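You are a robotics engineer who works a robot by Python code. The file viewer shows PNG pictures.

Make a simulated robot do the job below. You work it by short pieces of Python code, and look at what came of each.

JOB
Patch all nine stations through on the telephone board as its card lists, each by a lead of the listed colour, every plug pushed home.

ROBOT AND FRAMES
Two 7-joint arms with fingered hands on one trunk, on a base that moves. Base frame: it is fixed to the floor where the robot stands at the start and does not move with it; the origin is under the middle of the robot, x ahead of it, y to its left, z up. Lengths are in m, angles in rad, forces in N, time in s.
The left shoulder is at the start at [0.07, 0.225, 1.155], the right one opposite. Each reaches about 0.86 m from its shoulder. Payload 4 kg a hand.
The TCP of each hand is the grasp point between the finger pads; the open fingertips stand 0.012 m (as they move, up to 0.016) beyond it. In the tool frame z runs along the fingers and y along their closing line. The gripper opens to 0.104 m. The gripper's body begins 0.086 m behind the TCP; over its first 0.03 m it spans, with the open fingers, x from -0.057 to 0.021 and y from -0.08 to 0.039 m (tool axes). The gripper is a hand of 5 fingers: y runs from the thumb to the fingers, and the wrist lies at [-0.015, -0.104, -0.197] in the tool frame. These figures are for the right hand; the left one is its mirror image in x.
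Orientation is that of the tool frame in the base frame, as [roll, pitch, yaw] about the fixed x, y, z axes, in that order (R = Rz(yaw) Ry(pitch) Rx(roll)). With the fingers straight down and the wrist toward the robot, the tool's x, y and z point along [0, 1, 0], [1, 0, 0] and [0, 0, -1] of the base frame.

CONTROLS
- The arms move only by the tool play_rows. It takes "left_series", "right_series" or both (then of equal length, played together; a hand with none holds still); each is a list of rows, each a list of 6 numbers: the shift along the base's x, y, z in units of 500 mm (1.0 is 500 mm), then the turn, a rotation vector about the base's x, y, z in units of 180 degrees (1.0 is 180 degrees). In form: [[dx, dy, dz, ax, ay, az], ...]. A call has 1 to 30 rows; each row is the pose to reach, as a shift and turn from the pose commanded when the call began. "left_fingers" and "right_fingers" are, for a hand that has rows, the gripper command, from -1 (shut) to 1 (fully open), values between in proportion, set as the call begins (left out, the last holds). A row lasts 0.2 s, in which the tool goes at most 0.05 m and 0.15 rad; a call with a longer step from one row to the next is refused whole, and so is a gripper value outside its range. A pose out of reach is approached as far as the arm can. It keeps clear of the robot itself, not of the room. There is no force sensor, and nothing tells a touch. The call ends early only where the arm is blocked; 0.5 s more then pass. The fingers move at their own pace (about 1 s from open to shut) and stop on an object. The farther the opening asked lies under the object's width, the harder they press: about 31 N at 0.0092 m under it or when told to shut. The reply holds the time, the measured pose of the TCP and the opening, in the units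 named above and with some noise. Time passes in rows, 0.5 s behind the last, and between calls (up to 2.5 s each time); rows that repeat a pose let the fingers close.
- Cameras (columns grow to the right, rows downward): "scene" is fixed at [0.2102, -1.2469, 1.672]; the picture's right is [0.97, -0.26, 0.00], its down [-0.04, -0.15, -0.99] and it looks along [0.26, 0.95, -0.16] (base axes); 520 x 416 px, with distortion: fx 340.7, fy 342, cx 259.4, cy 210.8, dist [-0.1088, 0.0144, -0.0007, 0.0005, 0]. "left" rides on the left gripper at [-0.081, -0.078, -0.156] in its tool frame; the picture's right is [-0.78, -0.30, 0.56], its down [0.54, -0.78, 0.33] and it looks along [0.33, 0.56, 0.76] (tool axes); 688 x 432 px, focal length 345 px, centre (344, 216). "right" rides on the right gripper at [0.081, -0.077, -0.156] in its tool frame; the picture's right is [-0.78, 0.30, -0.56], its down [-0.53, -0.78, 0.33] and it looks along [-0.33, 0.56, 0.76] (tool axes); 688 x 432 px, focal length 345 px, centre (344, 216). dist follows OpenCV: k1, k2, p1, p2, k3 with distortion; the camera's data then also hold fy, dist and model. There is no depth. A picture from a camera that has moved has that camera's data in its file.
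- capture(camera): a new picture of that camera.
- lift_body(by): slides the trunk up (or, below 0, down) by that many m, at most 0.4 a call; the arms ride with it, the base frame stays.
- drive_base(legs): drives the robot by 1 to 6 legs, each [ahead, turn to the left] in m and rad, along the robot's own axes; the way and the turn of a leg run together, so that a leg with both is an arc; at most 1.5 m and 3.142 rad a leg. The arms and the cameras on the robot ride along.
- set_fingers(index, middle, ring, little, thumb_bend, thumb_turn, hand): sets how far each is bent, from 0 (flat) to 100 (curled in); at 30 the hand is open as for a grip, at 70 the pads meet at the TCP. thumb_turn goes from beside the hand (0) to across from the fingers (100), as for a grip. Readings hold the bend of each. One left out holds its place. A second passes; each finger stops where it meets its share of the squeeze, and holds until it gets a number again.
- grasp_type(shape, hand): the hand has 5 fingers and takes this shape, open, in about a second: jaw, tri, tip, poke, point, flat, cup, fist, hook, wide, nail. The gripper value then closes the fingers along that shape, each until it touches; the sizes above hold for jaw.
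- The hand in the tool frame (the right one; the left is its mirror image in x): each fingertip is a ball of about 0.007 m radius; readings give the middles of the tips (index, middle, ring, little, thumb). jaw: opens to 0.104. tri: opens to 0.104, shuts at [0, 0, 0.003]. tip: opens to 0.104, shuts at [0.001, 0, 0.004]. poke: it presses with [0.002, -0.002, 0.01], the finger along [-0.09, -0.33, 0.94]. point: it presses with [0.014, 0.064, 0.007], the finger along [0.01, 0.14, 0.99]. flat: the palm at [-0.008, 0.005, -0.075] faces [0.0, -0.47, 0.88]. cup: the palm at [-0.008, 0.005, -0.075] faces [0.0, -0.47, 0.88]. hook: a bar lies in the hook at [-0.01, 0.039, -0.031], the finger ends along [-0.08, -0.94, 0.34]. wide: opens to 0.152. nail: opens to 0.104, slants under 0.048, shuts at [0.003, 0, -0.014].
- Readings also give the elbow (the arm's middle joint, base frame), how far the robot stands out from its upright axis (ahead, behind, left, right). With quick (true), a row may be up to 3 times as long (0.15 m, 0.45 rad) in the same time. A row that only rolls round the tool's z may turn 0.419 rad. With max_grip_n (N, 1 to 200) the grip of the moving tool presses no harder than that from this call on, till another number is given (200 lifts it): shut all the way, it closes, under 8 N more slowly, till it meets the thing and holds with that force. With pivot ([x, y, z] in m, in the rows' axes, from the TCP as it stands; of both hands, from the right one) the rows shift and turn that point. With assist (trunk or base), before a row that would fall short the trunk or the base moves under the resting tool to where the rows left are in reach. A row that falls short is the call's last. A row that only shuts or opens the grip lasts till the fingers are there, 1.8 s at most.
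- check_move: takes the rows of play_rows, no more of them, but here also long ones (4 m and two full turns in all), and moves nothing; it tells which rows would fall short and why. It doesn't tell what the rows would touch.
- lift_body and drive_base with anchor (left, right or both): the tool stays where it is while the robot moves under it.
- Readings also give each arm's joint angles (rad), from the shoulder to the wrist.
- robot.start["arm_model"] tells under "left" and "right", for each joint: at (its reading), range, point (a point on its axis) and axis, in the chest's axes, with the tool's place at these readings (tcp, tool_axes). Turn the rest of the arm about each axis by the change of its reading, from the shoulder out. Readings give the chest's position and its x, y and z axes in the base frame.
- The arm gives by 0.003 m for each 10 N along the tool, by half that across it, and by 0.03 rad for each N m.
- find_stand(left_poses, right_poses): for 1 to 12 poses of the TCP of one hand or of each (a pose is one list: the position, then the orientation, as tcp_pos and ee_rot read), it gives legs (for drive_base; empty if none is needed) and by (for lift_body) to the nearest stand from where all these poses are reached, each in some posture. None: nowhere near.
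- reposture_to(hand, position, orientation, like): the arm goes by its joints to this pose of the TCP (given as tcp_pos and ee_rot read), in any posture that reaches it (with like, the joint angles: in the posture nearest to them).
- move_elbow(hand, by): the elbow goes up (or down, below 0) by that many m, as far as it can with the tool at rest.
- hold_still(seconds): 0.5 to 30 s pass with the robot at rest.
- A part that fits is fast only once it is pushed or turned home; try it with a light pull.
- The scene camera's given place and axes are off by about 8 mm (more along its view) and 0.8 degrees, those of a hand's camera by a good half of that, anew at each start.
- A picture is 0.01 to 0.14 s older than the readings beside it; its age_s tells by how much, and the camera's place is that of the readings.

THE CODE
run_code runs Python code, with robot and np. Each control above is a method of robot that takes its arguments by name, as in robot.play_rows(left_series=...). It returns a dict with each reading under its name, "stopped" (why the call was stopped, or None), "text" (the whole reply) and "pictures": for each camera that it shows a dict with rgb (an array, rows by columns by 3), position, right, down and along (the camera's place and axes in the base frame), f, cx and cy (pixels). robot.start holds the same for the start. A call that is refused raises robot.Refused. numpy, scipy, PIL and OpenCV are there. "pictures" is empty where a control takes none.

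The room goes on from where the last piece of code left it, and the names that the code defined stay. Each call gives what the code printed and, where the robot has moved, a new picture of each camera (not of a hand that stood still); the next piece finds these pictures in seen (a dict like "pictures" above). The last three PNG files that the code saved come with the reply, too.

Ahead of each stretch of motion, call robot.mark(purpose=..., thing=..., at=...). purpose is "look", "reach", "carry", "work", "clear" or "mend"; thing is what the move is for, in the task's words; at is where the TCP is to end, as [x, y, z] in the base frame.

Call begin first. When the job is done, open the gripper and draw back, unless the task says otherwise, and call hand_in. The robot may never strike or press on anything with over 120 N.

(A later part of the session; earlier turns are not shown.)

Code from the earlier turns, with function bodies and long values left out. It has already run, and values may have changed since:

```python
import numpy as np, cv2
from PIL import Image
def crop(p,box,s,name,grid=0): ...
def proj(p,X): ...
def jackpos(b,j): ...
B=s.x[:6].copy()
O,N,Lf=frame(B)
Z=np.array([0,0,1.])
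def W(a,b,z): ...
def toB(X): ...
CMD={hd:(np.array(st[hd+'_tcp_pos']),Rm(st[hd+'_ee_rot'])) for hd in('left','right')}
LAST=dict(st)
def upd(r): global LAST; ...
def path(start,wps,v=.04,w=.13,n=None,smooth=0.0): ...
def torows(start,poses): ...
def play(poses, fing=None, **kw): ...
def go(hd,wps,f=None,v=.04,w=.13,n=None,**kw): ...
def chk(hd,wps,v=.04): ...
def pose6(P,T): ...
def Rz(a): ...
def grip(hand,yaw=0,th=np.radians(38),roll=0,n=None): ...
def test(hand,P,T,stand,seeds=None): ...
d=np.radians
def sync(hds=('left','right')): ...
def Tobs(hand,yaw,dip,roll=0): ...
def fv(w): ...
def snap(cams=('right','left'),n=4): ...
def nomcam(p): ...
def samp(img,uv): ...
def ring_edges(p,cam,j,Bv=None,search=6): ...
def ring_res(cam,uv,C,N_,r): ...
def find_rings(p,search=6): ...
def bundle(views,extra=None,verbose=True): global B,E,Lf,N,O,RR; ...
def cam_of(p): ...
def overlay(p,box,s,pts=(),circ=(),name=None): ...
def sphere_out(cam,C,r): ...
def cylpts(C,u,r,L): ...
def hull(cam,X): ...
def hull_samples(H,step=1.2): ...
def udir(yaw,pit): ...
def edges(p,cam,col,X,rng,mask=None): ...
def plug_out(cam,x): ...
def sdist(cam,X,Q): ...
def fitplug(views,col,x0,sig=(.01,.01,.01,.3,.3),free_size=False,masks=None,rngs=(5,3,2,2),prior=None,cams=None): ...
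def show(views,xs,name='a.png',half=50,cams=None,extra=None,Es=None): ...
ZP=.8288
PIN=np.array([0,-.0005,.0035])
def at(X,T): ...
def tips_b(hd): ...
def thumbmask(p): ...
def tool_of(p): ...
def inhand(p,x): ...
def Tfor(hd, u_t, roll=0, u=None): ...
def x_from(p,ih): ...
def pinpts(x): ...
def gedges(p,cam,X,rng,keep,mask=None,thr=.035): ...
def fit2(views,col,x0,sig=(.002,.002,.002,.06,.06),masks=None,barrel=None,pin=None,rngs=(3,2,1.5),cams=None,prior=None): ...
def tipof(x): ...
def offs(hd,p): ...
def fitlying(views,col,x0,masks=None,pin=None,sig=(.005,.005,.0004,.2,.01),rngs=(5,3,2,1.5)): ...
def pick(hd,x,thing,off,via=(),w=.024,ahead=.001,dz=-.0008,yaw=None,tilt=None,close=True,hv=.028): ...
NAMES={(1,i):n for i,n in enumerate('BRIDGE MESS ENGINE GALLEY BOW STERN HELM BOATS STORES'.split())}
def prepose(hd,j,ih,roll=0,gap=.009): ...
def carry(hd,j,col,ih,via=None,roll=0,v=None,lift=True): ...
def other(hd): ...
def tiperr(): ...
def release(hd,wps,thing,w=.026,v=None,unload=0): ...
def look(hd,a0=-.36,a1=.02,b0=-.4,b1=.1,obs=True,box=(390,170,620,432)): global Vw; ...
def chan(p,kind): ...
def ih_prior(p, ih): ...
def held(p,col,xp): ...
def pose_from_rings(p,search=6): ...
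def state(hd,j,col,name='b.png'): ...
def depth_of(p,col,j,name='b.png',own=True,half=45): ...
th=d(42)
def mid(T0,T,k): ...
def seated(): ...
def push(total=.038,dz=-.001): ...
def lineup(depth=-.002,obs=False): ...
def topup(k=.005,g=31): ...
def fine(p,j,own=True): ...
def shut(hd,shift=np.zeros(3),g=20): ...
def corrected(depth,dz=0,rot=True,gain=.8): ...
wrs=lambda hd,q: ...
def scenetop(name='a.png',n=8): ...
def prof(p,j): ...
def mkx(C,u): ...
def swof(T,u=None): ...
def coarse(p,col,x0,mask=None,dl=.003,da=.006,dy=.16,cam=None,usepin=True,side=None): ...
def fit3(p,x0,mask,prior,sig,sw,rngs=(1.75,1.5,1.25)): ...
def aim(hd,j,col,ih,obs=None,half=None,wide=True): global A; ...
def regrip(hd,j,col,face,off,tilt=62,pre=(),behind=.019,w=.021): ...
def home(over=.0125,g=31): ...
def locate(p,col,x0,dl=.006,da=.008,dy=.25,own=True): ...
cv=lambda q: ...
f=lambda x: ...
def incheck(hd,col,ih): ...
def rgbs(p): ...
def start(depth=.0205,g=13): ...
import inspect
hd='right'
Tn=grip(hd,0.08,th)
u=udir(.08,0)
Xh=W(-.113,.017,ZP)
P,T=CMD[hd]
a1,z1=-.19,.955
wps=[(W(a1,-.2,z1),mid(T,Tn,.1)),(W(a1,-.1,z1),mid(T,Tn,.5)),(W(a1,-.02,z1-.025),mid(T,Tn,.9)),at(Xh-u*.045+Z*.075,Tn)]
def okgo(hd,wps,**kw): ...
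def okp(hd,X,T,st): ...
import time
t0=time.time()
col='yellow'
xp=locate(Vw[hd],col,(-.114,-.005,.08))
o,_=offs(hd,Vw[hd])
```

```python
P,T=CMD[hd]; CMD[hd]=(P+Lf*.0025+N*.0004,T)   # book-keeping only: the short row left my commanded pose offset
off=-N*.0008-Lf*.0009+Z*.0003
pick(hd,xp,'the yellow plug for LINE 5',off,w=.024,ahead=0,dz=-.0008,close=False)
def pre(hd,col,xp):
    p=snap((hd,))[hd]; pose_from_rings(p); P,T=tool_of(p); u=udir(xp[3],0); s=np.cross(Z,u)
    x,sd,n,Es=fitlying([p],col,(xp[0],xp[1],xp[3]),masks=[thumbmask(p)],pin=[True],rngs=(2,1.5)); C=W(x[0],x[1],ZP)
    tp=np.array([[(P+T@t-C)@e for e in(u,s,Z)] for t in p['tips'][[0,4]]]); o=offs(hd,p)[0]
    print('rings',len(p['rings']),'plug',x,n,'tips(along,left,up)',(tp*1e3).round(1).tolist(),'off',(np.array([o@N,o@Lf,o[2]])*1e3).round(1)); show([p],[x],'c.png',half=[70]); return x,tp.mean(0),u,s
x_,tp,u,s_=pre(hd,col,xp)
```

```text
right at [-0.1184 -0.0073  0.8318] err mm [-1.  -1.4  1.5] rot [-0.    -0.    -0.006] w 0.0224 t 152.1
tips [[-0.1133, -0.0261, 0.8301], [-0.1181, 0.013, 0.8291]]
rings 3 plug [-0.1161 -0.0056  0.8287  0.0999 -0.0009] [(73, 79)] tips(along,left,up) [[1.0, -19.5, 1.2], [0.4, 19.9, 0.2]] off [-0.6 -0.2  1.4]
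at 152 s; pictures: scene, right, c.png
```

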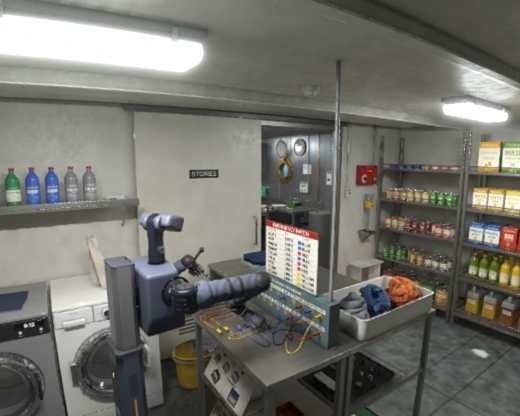

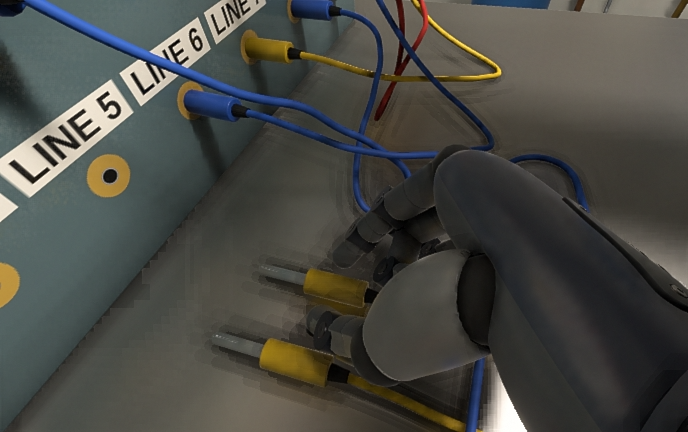

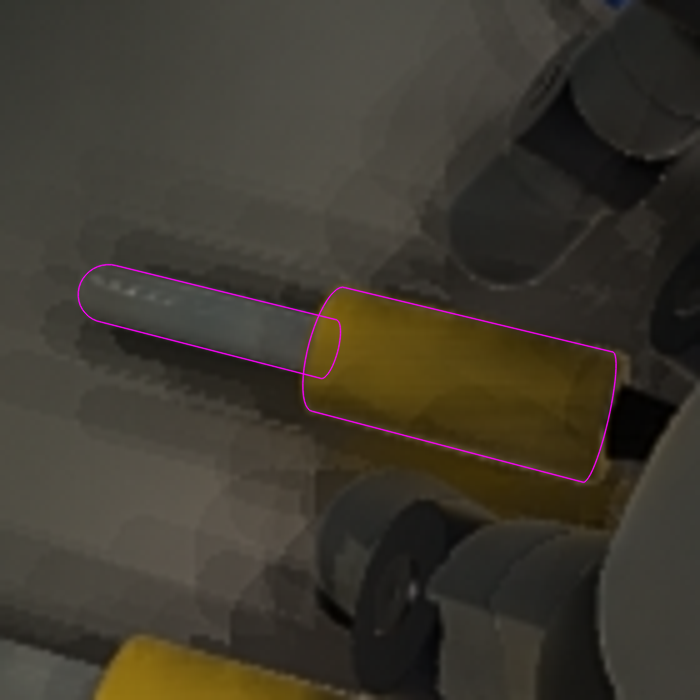

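```python
xp=x_; shut(hd,-Z*.0003); Rg=snap((hd,))[hd]; pose_from_rings(Rg); ih=held(Rg,col,xp)
```

```text
right at [-0.1184 -0.0077  0.8318] err mm [-1.  -1.8  1.8] rot [-0.    -0.    -0.006] w 0.011 t 153.6
[[0.0009, 0.0124, 0.0038], [0.0014, -0.0125, 0.0021]]
held [-0.1163 -0.0059  0.8286  0.0986  0.0052] [(72, 80)] ih (array([-0.0006, -0.0005,  0.0036]), array([ 0.7476, -0.    ,  0.6641])) tips-plug (along,left,up) mm 0.9 -0.4 1.6
at 154 s; pictures: scene, right, c.png
```

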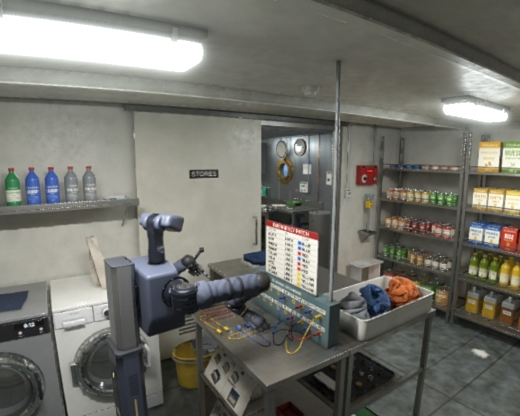

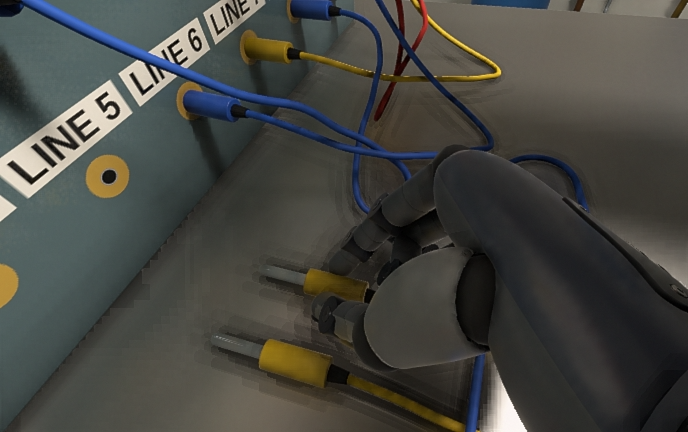

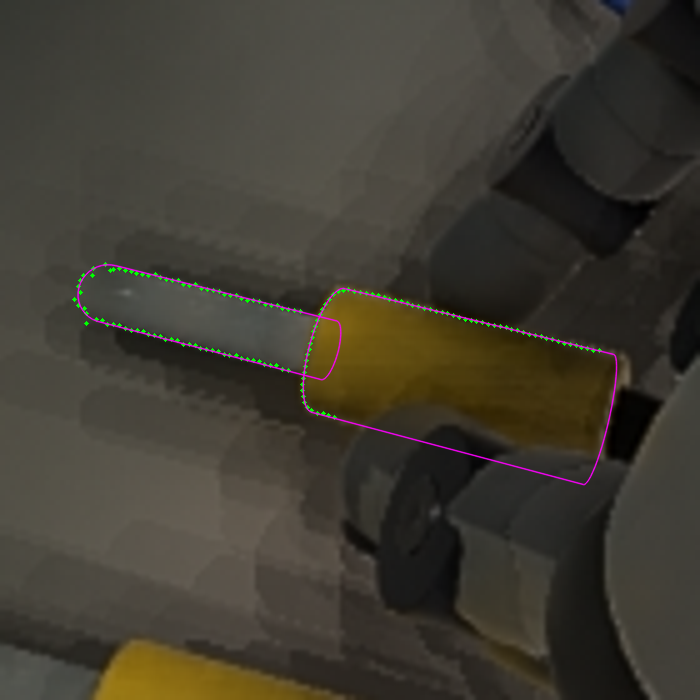

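```python
j=(0,4); print(NAMES[j]); carry(hd,j,col,ih,via=lambda P,T0,Pp,T:[(Pp-N*.04+Lf*.002-Z*.004,mid(T0,T,.7))],roll=0,v=[.03,.02]);
```

```text
LINE 5
right at [-0.055   0.0001  0.8878] err mm [ 0.  -0.6  2.8] rot [ 0.004  0.003 -0.002] w 0.01 t 155.2
[[0.0009, 0.0124, 0.0038], [0.0002, -0.0121, 0.0026]]
rings (array([-0.1,  0.3,  0.5,  0.1,  0. , -0.9]), 0.18) 8
pred tip [-8.3 -1.1  1.6] [-0.0016 -0.0027]
    [-8.9 -1.6 -0.6] [-0.0227 -0.0539] (0.27, 1.1, 130) [-0.0006  0.0005  0.     -0.0212 -0.051 ]
    [-8.7  0.6  4.4] [0.0269 0.0586] (0.51, 1.06, 147) [-0.0003  0.0004 -0.      0.0287  0.0611]
    [-8.7  0.6  4.4] [0.0274 0.0591] (0.52, 1.05, 148) [-0.0003  0.0004 -0.      0.0292  0.0617]
    [-8.7  0.7  4.5] [0.0285 0.0615] (0.56, 1.05, 149) [-0.0003  0.0004 -0.      0.0303  0.0641]
tip [-8.7  0.7  4.5] [0.0285 0.0615]
at 155 s; pictures: scene, right, a.png
```

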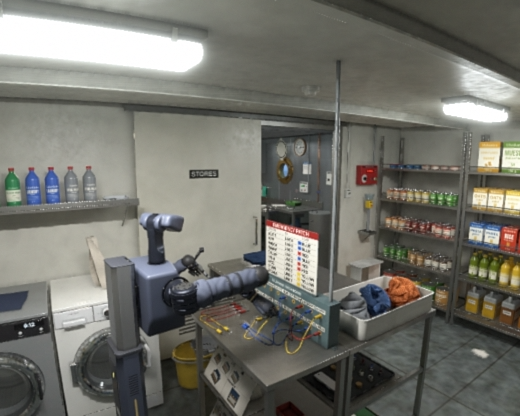

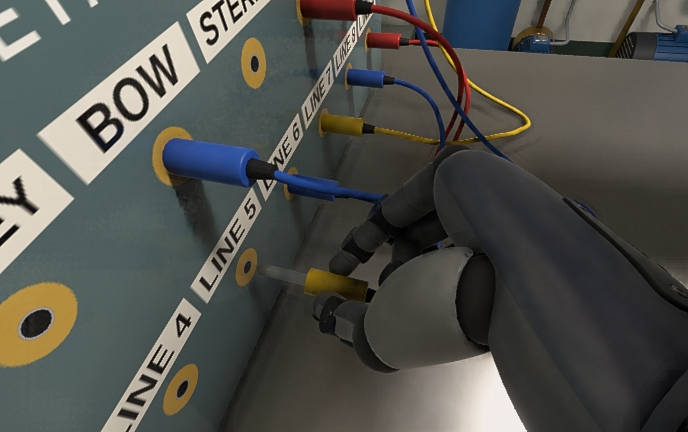

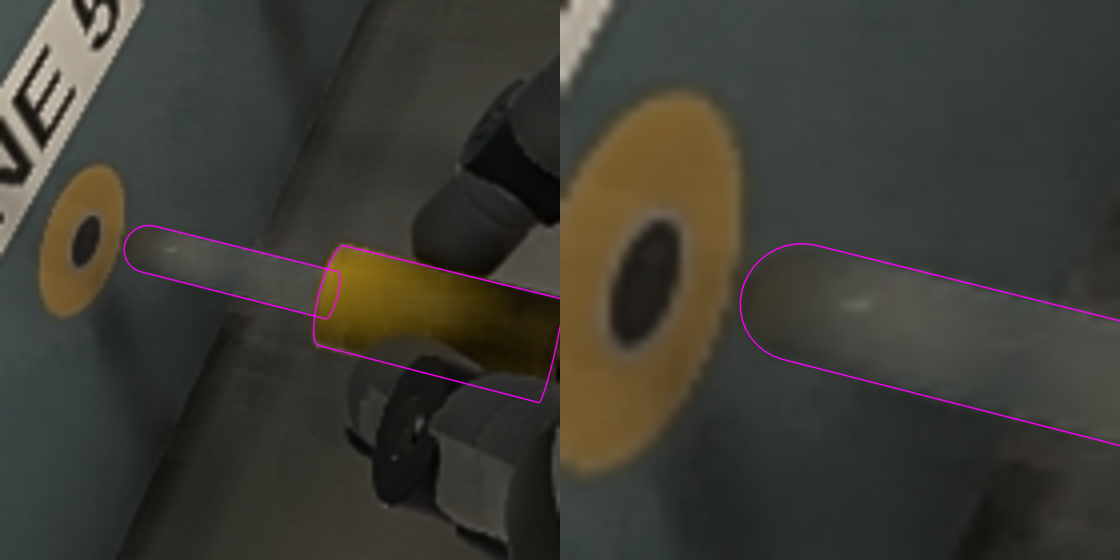

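```python
def cmp2(p0,p1,x0,box=None,name='a.png',s=9):
    c0=cam_of(p0); tp=proj(c0,W(*tipof(x0)))[0]; ct=proj(c0,W(*x0[:3]))[0]; mm=((tp*.4+ct*.6)).astype(int); box=(mm[0]-70,mm[1]-32,mm[0]+70,mm[1]+32)
    o=plug_out(c0,x0); ims=[]
    for p in(p0,p1):
        q=dict(p); a=np.asarray(p['rgb'],float); sub=a[box[1]:box[3],box[0]:box[2]]; q['rgb']=np.clip((a-sub.min())/(np.percentile(sub,97)-sub.min())*255,0,255)
        ims.append(overlay(q,box,s,circ=o))
    Image.fromarray(np.vstack(ims)).save(name)
xg=x_from(Rg,ih); cmp2(Rg,A['p'],xg)
c_=cam_of(A['p']); print(proj(c_,W(*tipof(x_from(A['p'],ih)))),[proj(c_,W(*tipof(x))) for x in A['cands']]); print((tipof(x_from(A['p'],ih))-toB(jackpos(B,j)))*1e3)
```

```text
[[258.9199 267.9426]] [array([[261.9603, 268.4726]]), array([[257.3165, 267.408 ]]), array([[257.288 , 267.4172]]), array([[257.2017, 267.3964]])]
[-8.2665 -0.4601  1.6291]
at 155 s; pictures: a.png
```

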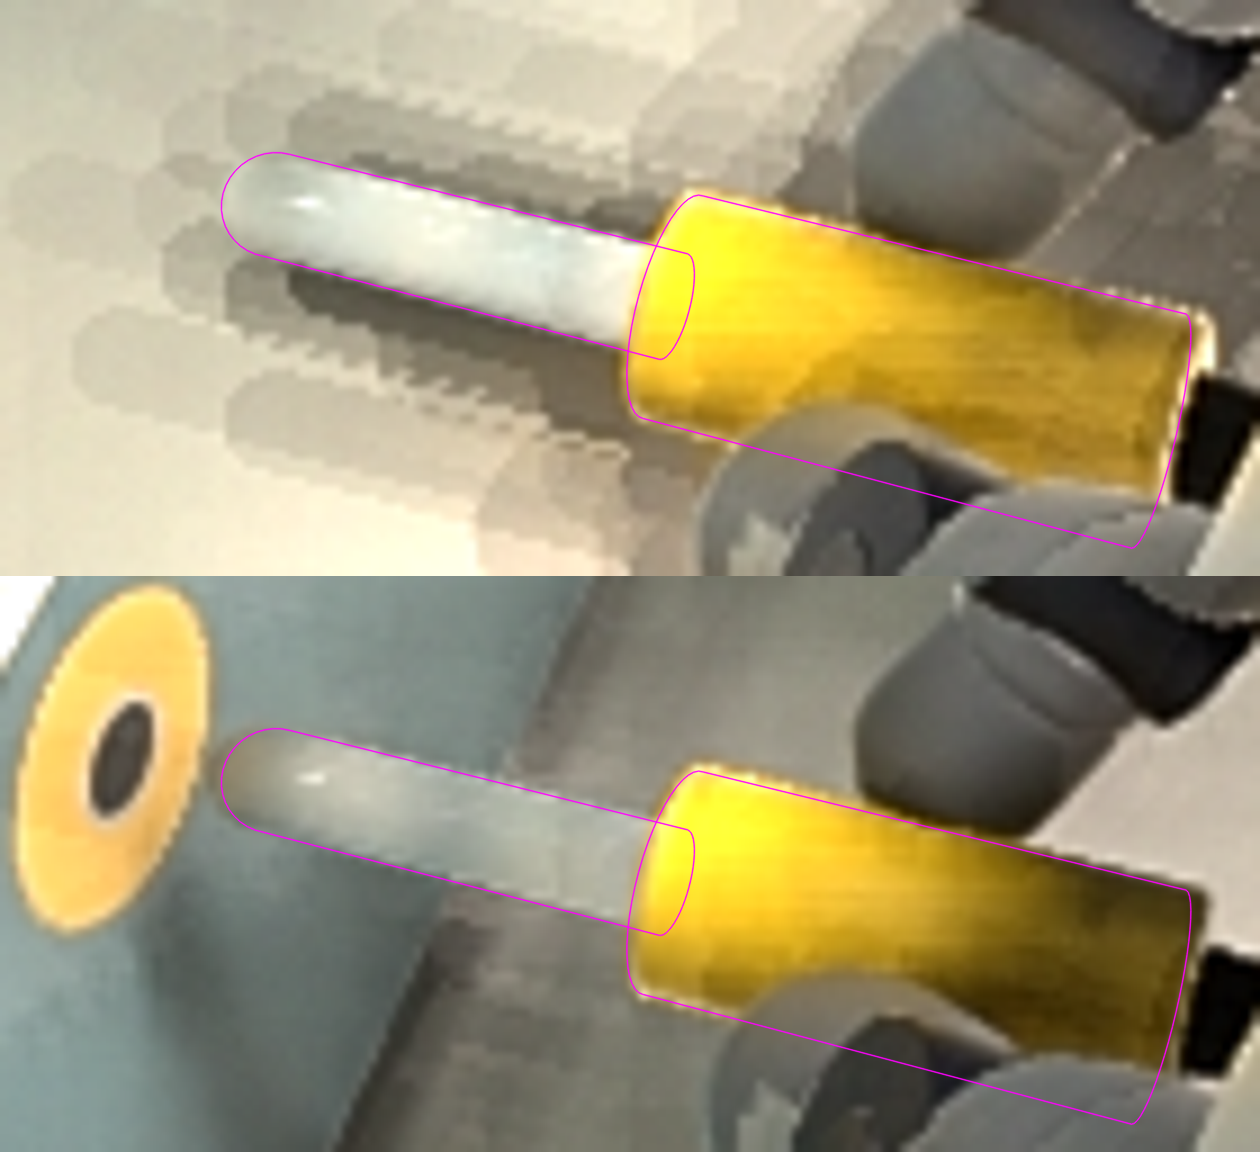

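```python
def trust(ih_,k=0.):
    p=A['p']; a=ih_prior(p,ih_); x0=x_from(p,((a[0]+ih_[0])/2,ih_[1])); A['x']=x0*(1-k)+A['x']*k; A['ih']=inhand(p,A['x']); print('trusted tip',tiperr().round(1),A['x'][3:])
trust(ih); lineup(); cmp2(Rg,A['p'],xg,name='b.png')
```

```text
trusted tip [-8.3 -0.8  1.6] [-0.0016 -0.0027]
right at [-0.0497  0.0008  0.8858] err mm [-0.9 -0.5  2.4] rot [ 0.002  0.003 -0.002] w 0.01 t 156.3
rings (array([-0.1, -0. ,  1.2, -0.2,  1. ,  0.1]), 0.16) 8
pred tip [-2.3  0.1  0.2] [-0.0019 -0.0006]
    [-2.7  1.5  2.9] [0.0243 0.0592] (0.99, 0.89, 141) [-0.0003  0.0002  0.      0.0263  0.0597]
    [-2.7  1.5  3. ] [0.0257 0.0623] (0.97, 0.89, 142) [-0.0003  0.0001 -0.      0.0278  0.0628]
    [-2.7  1.5  3. ] [0.0255 0.0618] (0.97, 0.89, 142) [-0.0003  0.0001 -0.      0.0276  0.0622]
tip [-2.7  1.5  2.9] [0.0243 0.0592]
at 156 s; pictures: scene, right, a.png, b.png
```

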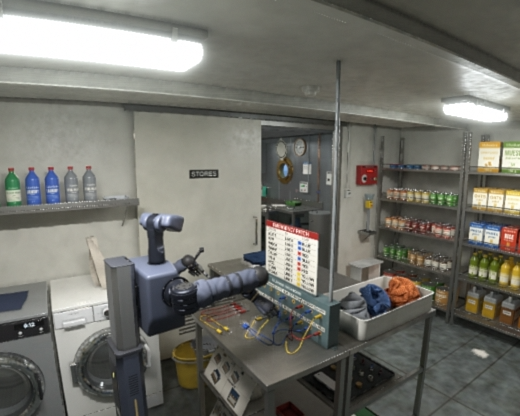

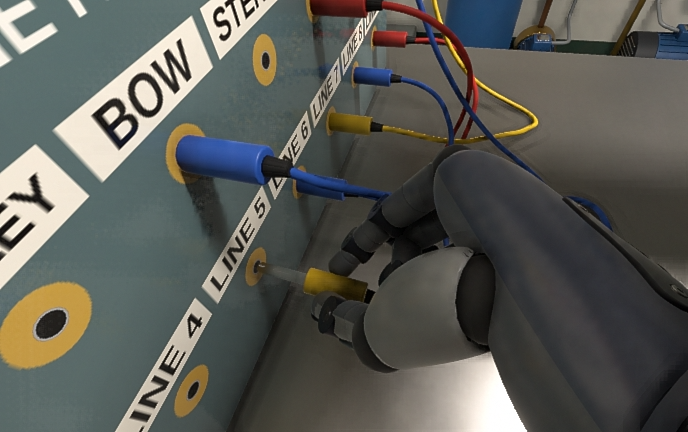

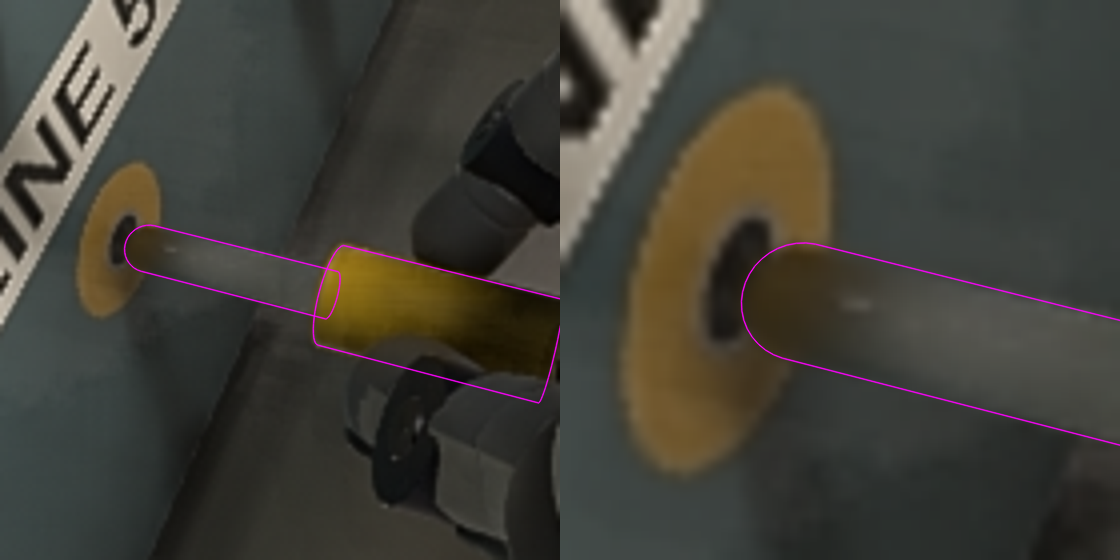

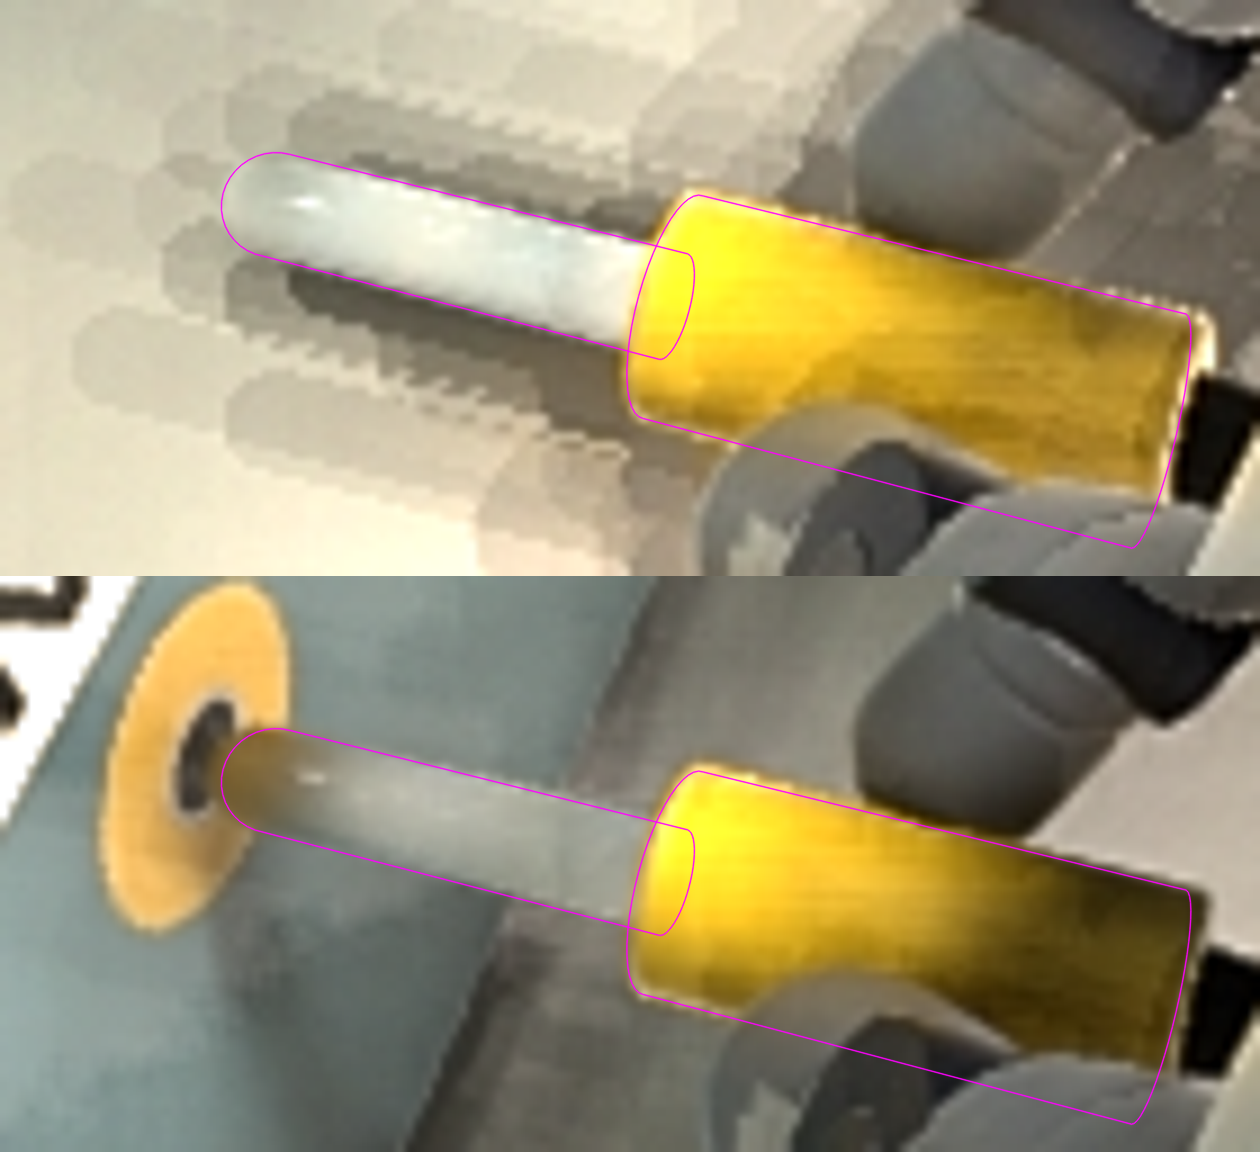

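```python
trust(ih,.35); start()
```

```text
trusted tip [-2.4  0.6  1.1] [0.0072 0.0203]
right at [-0.0282 -0.0006  0.8856] err mm [-2.4 -1.8  2.2] rot [ 0.002  0.001 -0.004] w 0.0087 t 158.0
[[0.0007, 0.0113, 0.0038], [-0.0022, -0.0114, 0.0022]]
rings 6 0.18 tips [[-26.2, -12.0, 1.4], [-29.2, 10.8, 0.7]] cmd-true [ 3.2  1.8 -1.6] face [-1.8   1.98]
at 158 s; pictures: scene, right, b.png
```

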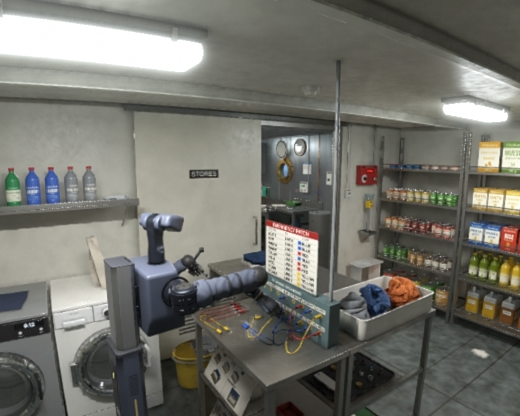

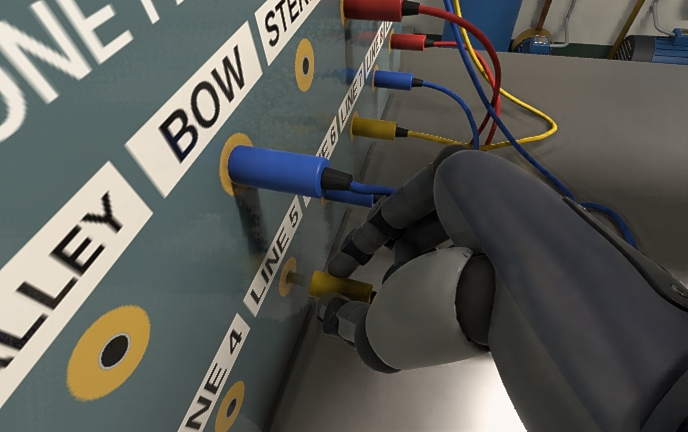

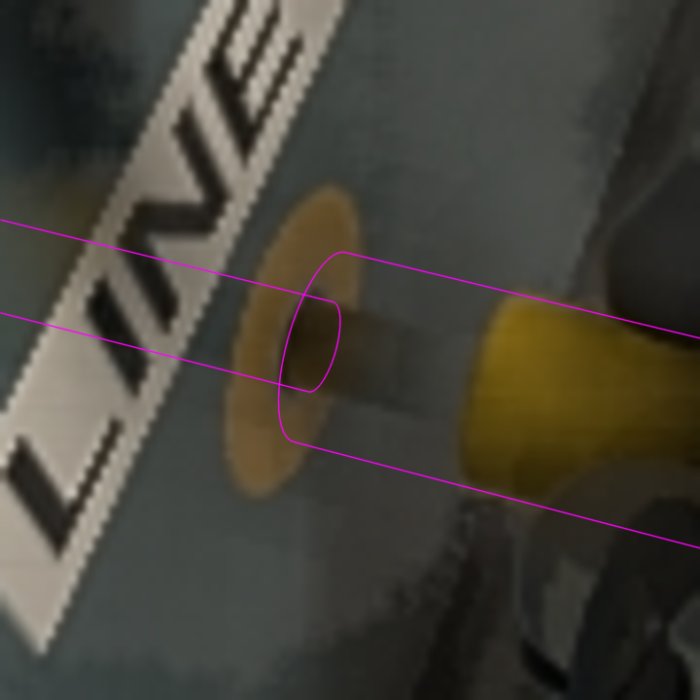

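```python
src=inspect.getsource(depth_of).replace("aa=np.arange(-.016,.0021,.0002)","aa=np.arange(WIN[0],WIN[1],.0002)"); WIN=(-.020,-.007); exec(src)
print(depth_of(A['pin'],col,j,None))
fc=depth_of(A['pin'],col,j,None)[0]/1e3
if -.018<fc<-.011:
    P,T=CMD[hd]; regrip(hd,j,col,fc,-Lf*.0008+Z*.0013,pre=[(P-N*.002,T)],tilt=53)
```

```text
(-15.0, 1.4)
right at [-0.0374  0.0013  0.8814] err mm [-0.6  1.   0.7] rot [ 0.006  0.003 -0.   ] w 0.0238 t 158.9
regrip rings 9 tips [[-34.1, -17.8, -1.7], [-35.0, 19.0, -1.2]] face (-16.0, 1.75)
at 159 s; pictures: scene, right, c.png
```

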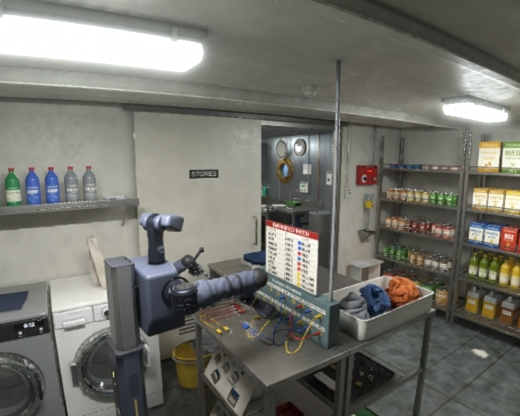

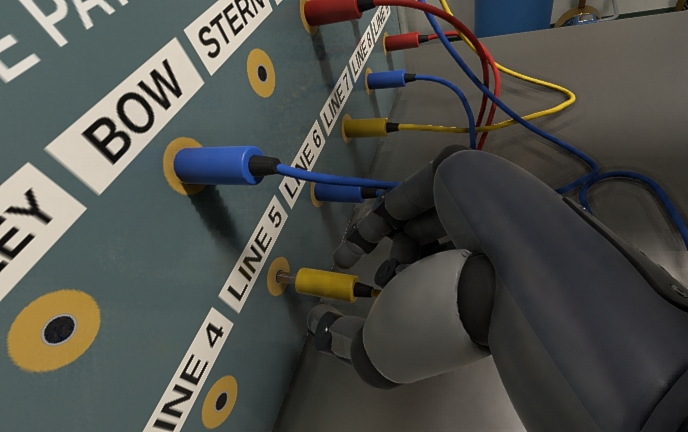

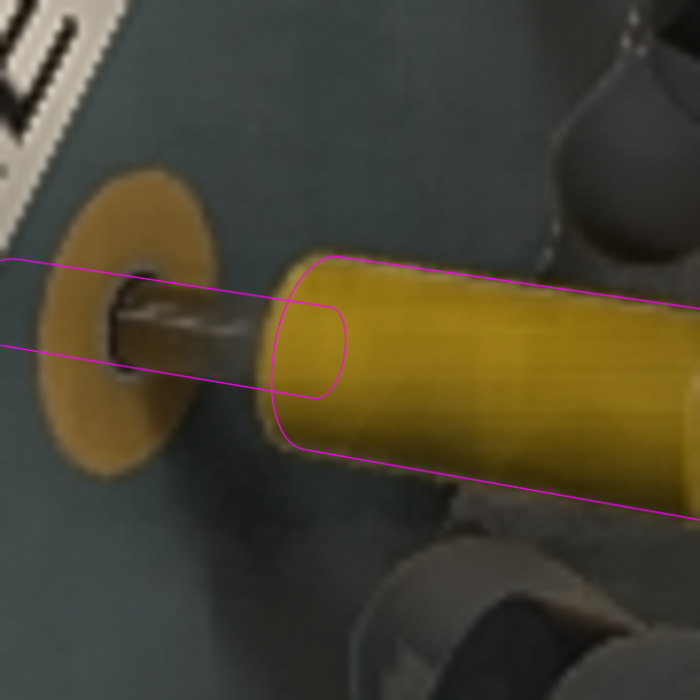

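```python
A['face']=-15.0; WIN=(-.012,.0021); home()
```

```text
right at [-0.0184 -0.0007  0.887 ] err mm [-8.7 -0.6  8. ] rot [ 0.002  0.003 -0.006] w 0.0063 t 161.4
rings 8 0.22 tips [[-13.9, -9.0, 5.3], [-19.7, 9.6, 0.7]] cmd-true [ 8.5  1.1 -7.6] face [-0.6   1.43]
fine (array([ -0.48, -30.15,   6.67,  -0.39,   0.  ]), 70)
at 161 s; pictures: scene, right, b.png
```

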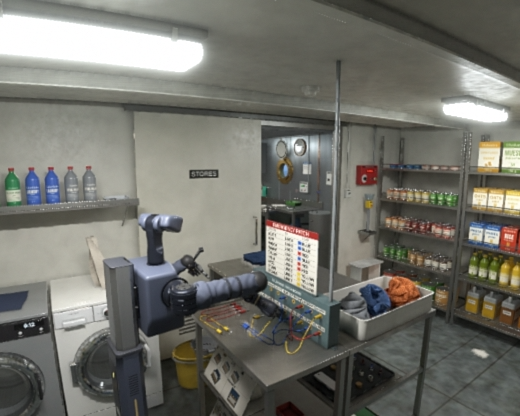

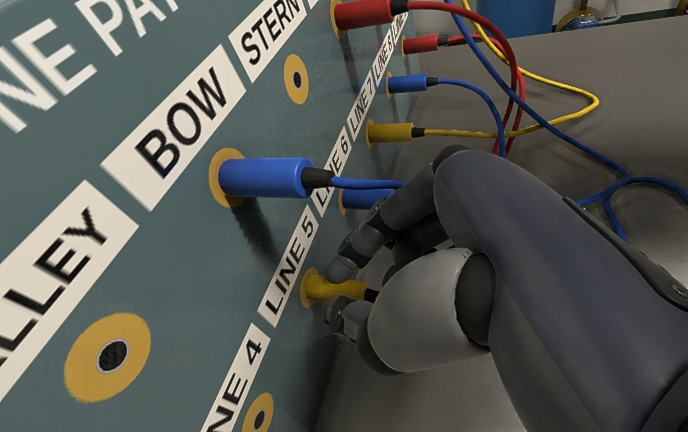

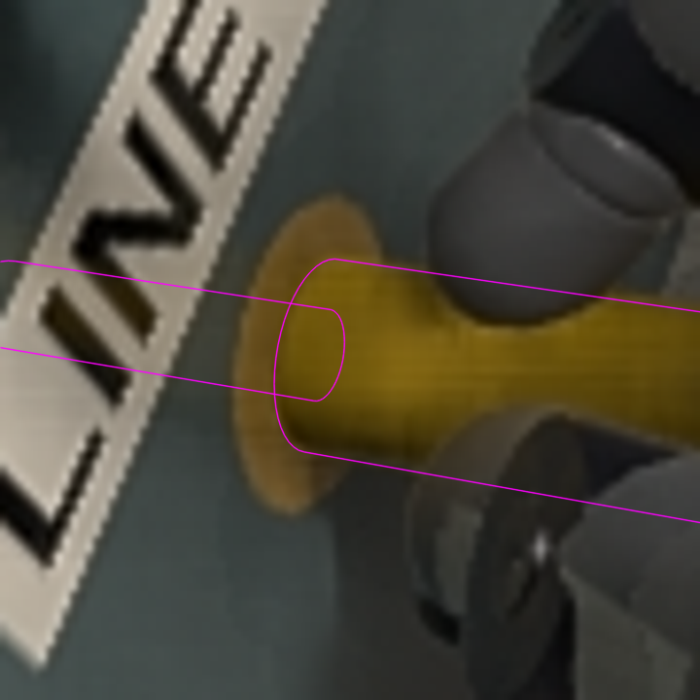

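```python
P,T=CMD['right']; Tn=grip('right',0,th)
P1=P-N*.009+Z*.004
wr=[(P1-N*.001+Z*.002,T),(P1-N*.012+Z*.014,T),(W(-.08,.0,.915),mid(T,Tn,.5)),(W(-.17,-.02,.95),Tn),(W(-.18,-.2,.97),Tn),(W(-.19,-.44,.98),Tn)]
Tl=grip('left',0,th); wl=[at(W(-.172,.245,ZP+.075),Tl)]
t1,t2=chk('right',wr),chk('left',wl); print(t1[:200],t2[:200])
assert t1.startswith('every') and t2.startswith('every')
robot.mark(purpose='clear',thing='the yellow plug in LINE 5',at=wr[-1][0].tolist())
go('right',[(P1,T)],n=1)
go('right',wr[:4],f=fv(.026),v=[.002,.02,.03,.04])
robot.mark(purpose='reach',thing='the red lead for BRIDGE',at=wl[-1][0].tolist())
r=upd(robot.grasp_type(shape='tip',hand='left'))
pr=path(CMD['right'],wr[4:],v=.045); pl=path(CMD['left'],wl,n=len(pr))
play({'right':pr,'left':pl},{'left':fv(.026)})
hd='left'; look(hd,b0=-.05,b1=.4,obs=False); s=scenetop('a.png')
```

```text
every row is in reach
right fingertips at the last pose, as now bent (base frame): [[0.73, -0.139, 0.981], [0.68, -0.145, 1.02], [0.664, -0.148, 1.014], [0.653, -0.151, 1.009], [0.719, -0.124, 0.977]] every row is in reach
left fingertips at the last pose, as now bent (base frame): [[0.512, 0.58, 0.909], [0.501, 0.577, 0.897], [0.486, 0.573, 0.889], [0.464, 0.563, 0.893], [0.544, 0.467, 0.906]]
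right at [-0.0189 -0.0002  0.8884] err mm [-0.2 -0.1  5.4] rot [ 0.004 -0.001 -0.008] w 0.0053 t 162.2
right at [-0.1719 -0.0202  0.9521] err mm [-1.9 -0.2  2.1] rot [ 0.003  0.001 -0.002] w 0.0269 t 164.1
right at [-0.1889 -0.4423  0.982 ] err mm [ 1.1 -2.3  2. ] rot [-0.001  0.003 -0.003] w 0.0269 t 168.2
left at [-0.1751  0.2446  0.9067] err mm [-0.8 -0.9  0.3] rot [0.002 0.002 0.   ] w 0.0275 t 168.2
at 168 s; pictures: scene, right, left, b.png, a.png
```

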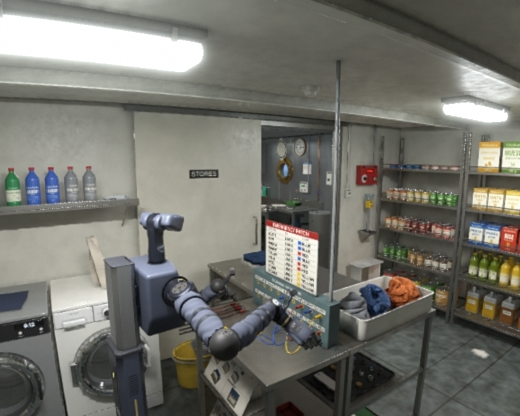

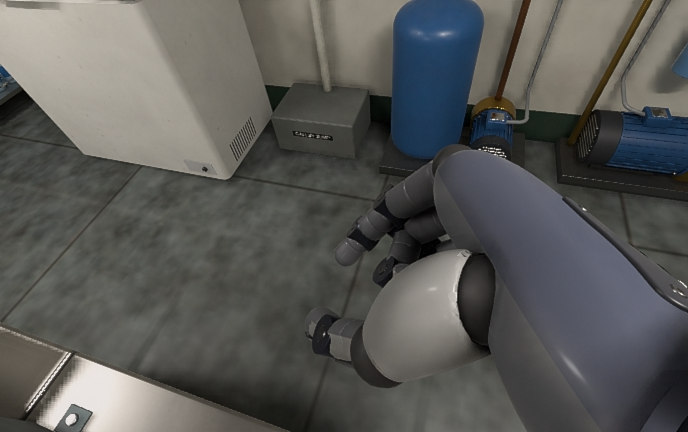

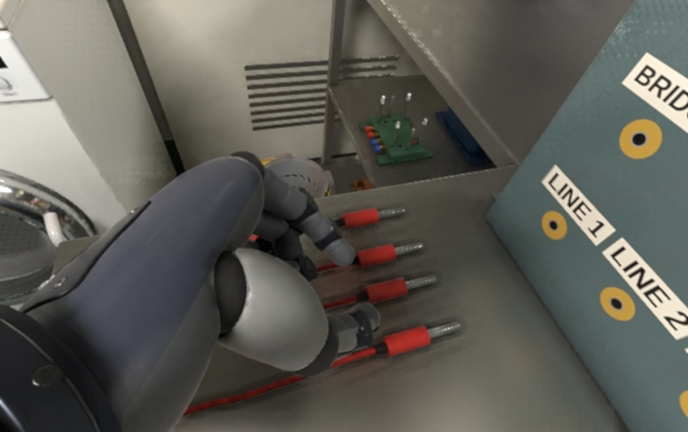

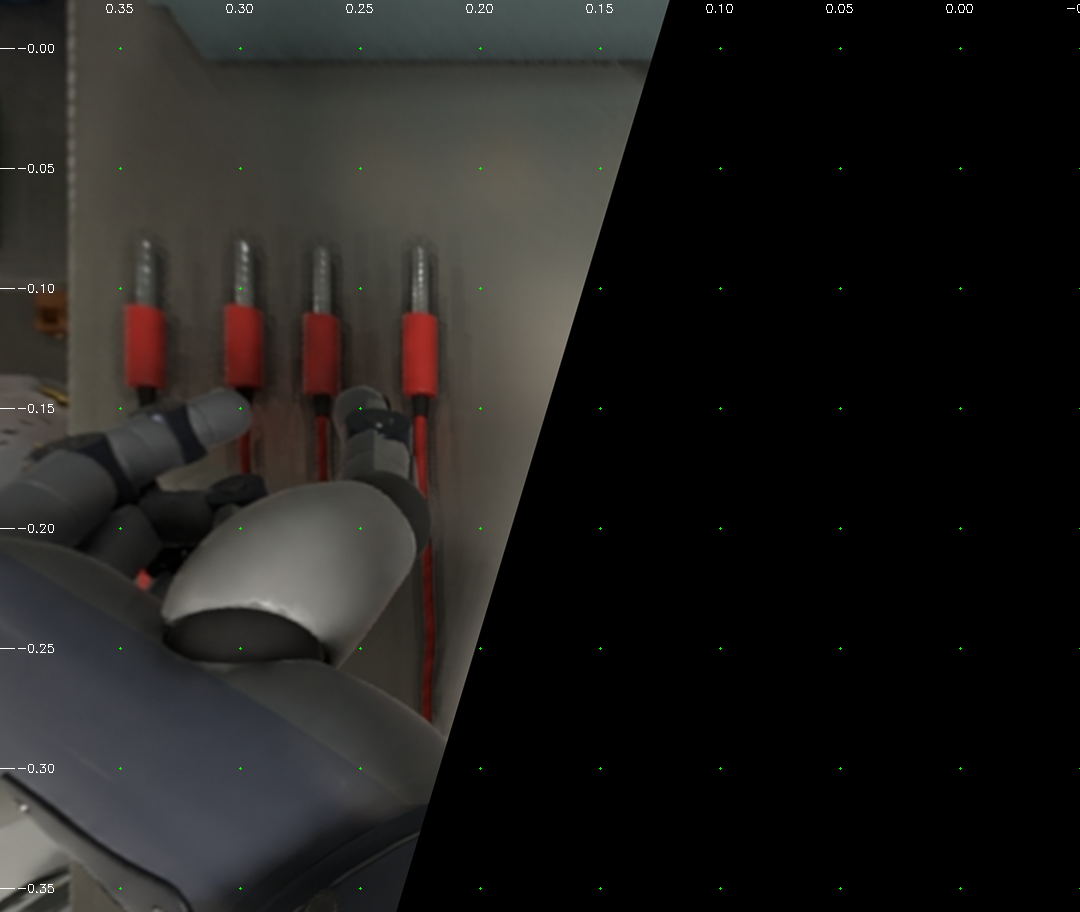

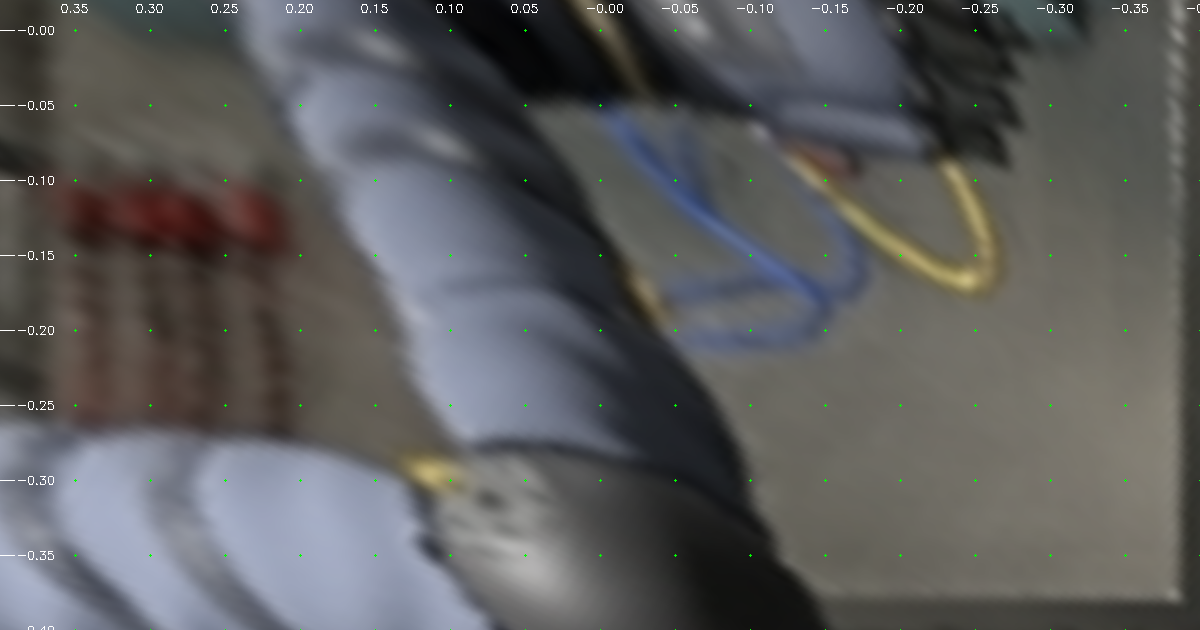

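```python
col='red'; p=Vw[hd]; print(pose_from_rings(p),list(p['rings']))
XR=[locate(p,col,q) for q in[(-.123,.339,0),(-.123,.298,0),(-.127,.266,0),(-.127,.225,0)]]; xp=XR[3]
o,_=offs(hd,p); print(o@N,o@Lf,o[2],_)
c_=cam_of(p); P,T=tool_of(p)
overlay(p,(290,190,490,380),5,circ=[sphere_out(c_,P+T@t,.007) for t in p['tips'][[0,4]]]+sum([list(plug_out(c_,x)) for x in XR],[]),name='c.png');
```

```text
({(0, 0): 24, (0, 1): 24, (1, 0): 24}, array([-1.3, -1. ,  0.9, -0.2, -0.3, -0.9]), 0.13) [(0, 0), (0, 1), (1, 0)]
lying [-0.1248  0.3397  0.8285  0.0049 -0.0088] [(79, 39)]
lying [-0.1245  0.2985  0.8286  0.0017  0.0009] [(86, 35)]
lying [-0.128   0.2663  0.8286 -0.0043 -0.002 ] [(84, 49)]
lying [-0.1279  0.2251  0.8287 -0.0001 -0.0042] [(102, 50)]
-0.001535540763339051 0.0006103291757208011 0.0008555556341116599 [0.0012 0.0007 0.0013]
at 168 s; pictures: a.png, c.png
```

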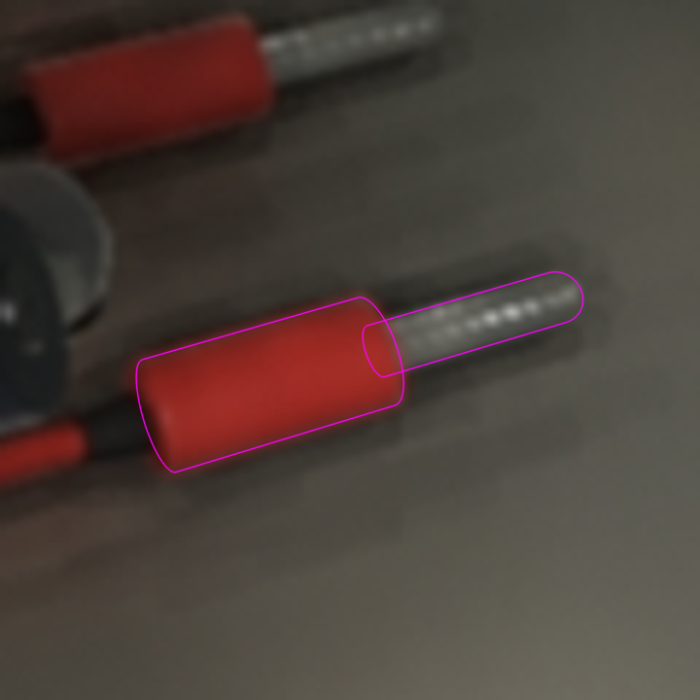

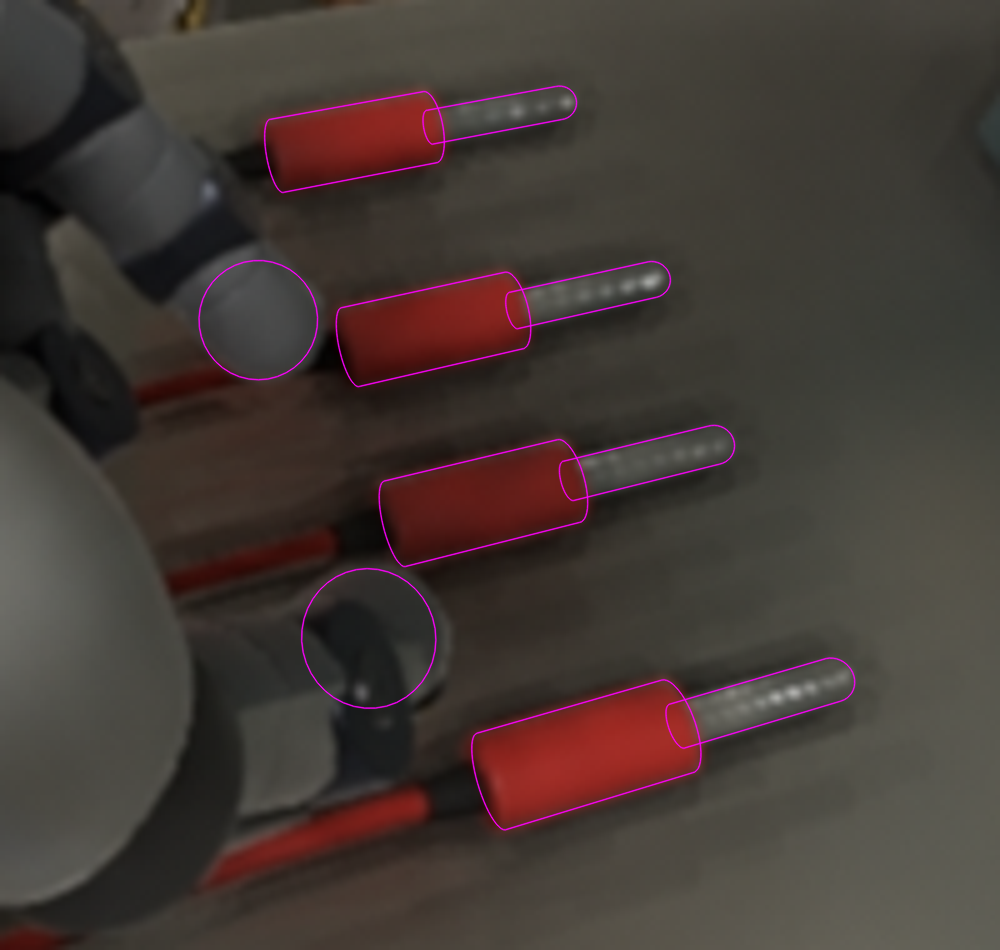

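```python
print(PIN); offL=-N*.0012+Lf*.0003+Z*.0007
pick(hd,xp,'the red plug for LINE 3',offL,w=.023,ahead=0,dz=-.0008,close=False)
x_,tp,u,s_=pre(hd,col,xp)
```

```text
[ 0.     -0.0005  0.0035]
left at [-0.1293  0.2242  0.8311] err mm [-0.3 -1.2  1.2] rot [-0.    -0.     0.001] w 0.0224 t 169.6
tips [[-0.1265, 0.2419, 0.8289], [-0.1277, 0.2046, 0.8289]]
rings 2 plug [-0.1279  0.2252  0.8287  0.0016 -0.0046] [(101, 70)] tips(along,left,up) [[0.2, 17.4, 1.1], [-0.9, -19.9, 1.0]] off [-1.4 -0.5  2.2]
at 170 s; pictures: scene, left, c.png
```

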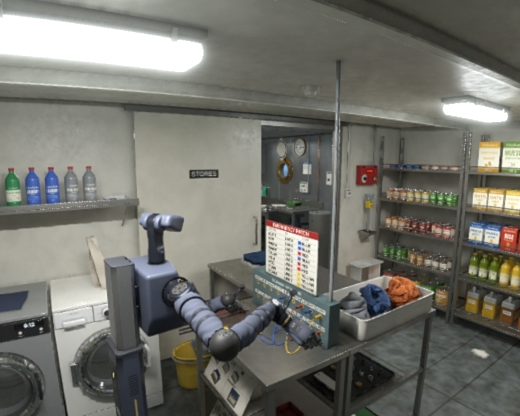

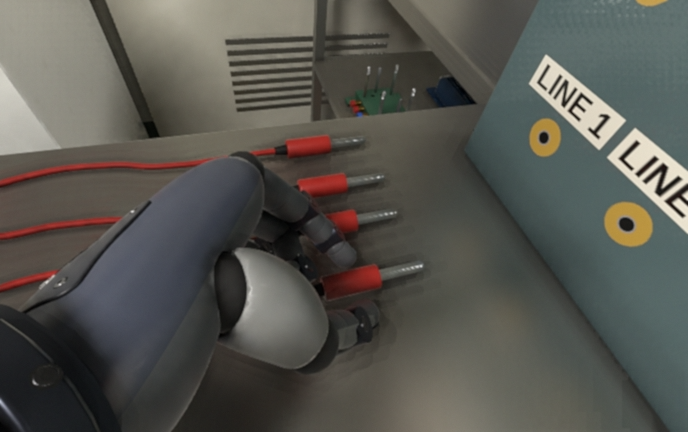

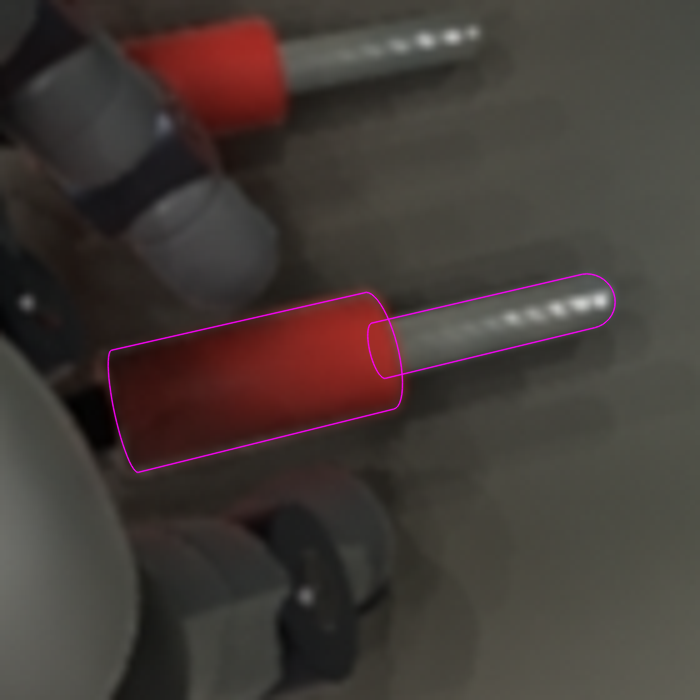

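```python
xp=x_; shut(hd,-s_*tp[1]*.7); Rg=snap((hd,))[hd]; pose_from_rings(Rg); ih=held(Rg,col,xp); xg=x_from(Rg,ih)
```

```text
left at [-0.13    0.2242  0.832 ] err mm [-1.  -2.   2.1] rot [-0.001 -0.001 -0.001] w 0.0083 t 170.5
[[-0.0016, 0.0101, 0.0033], [-0.0006, -0.0143, 0.0029]]
held [-0.128   0.2219  0.829   0.01   -0.0168] [(74, 71)] ih (array([-0.0002, -0.0037,  0.0042]), array([-0.7323,  0.0096,  0.681 ])) tips-plug (along,left,up) mm -0.0 1.6 1.4
at 170 s; pictures: scene, left, c.png
```

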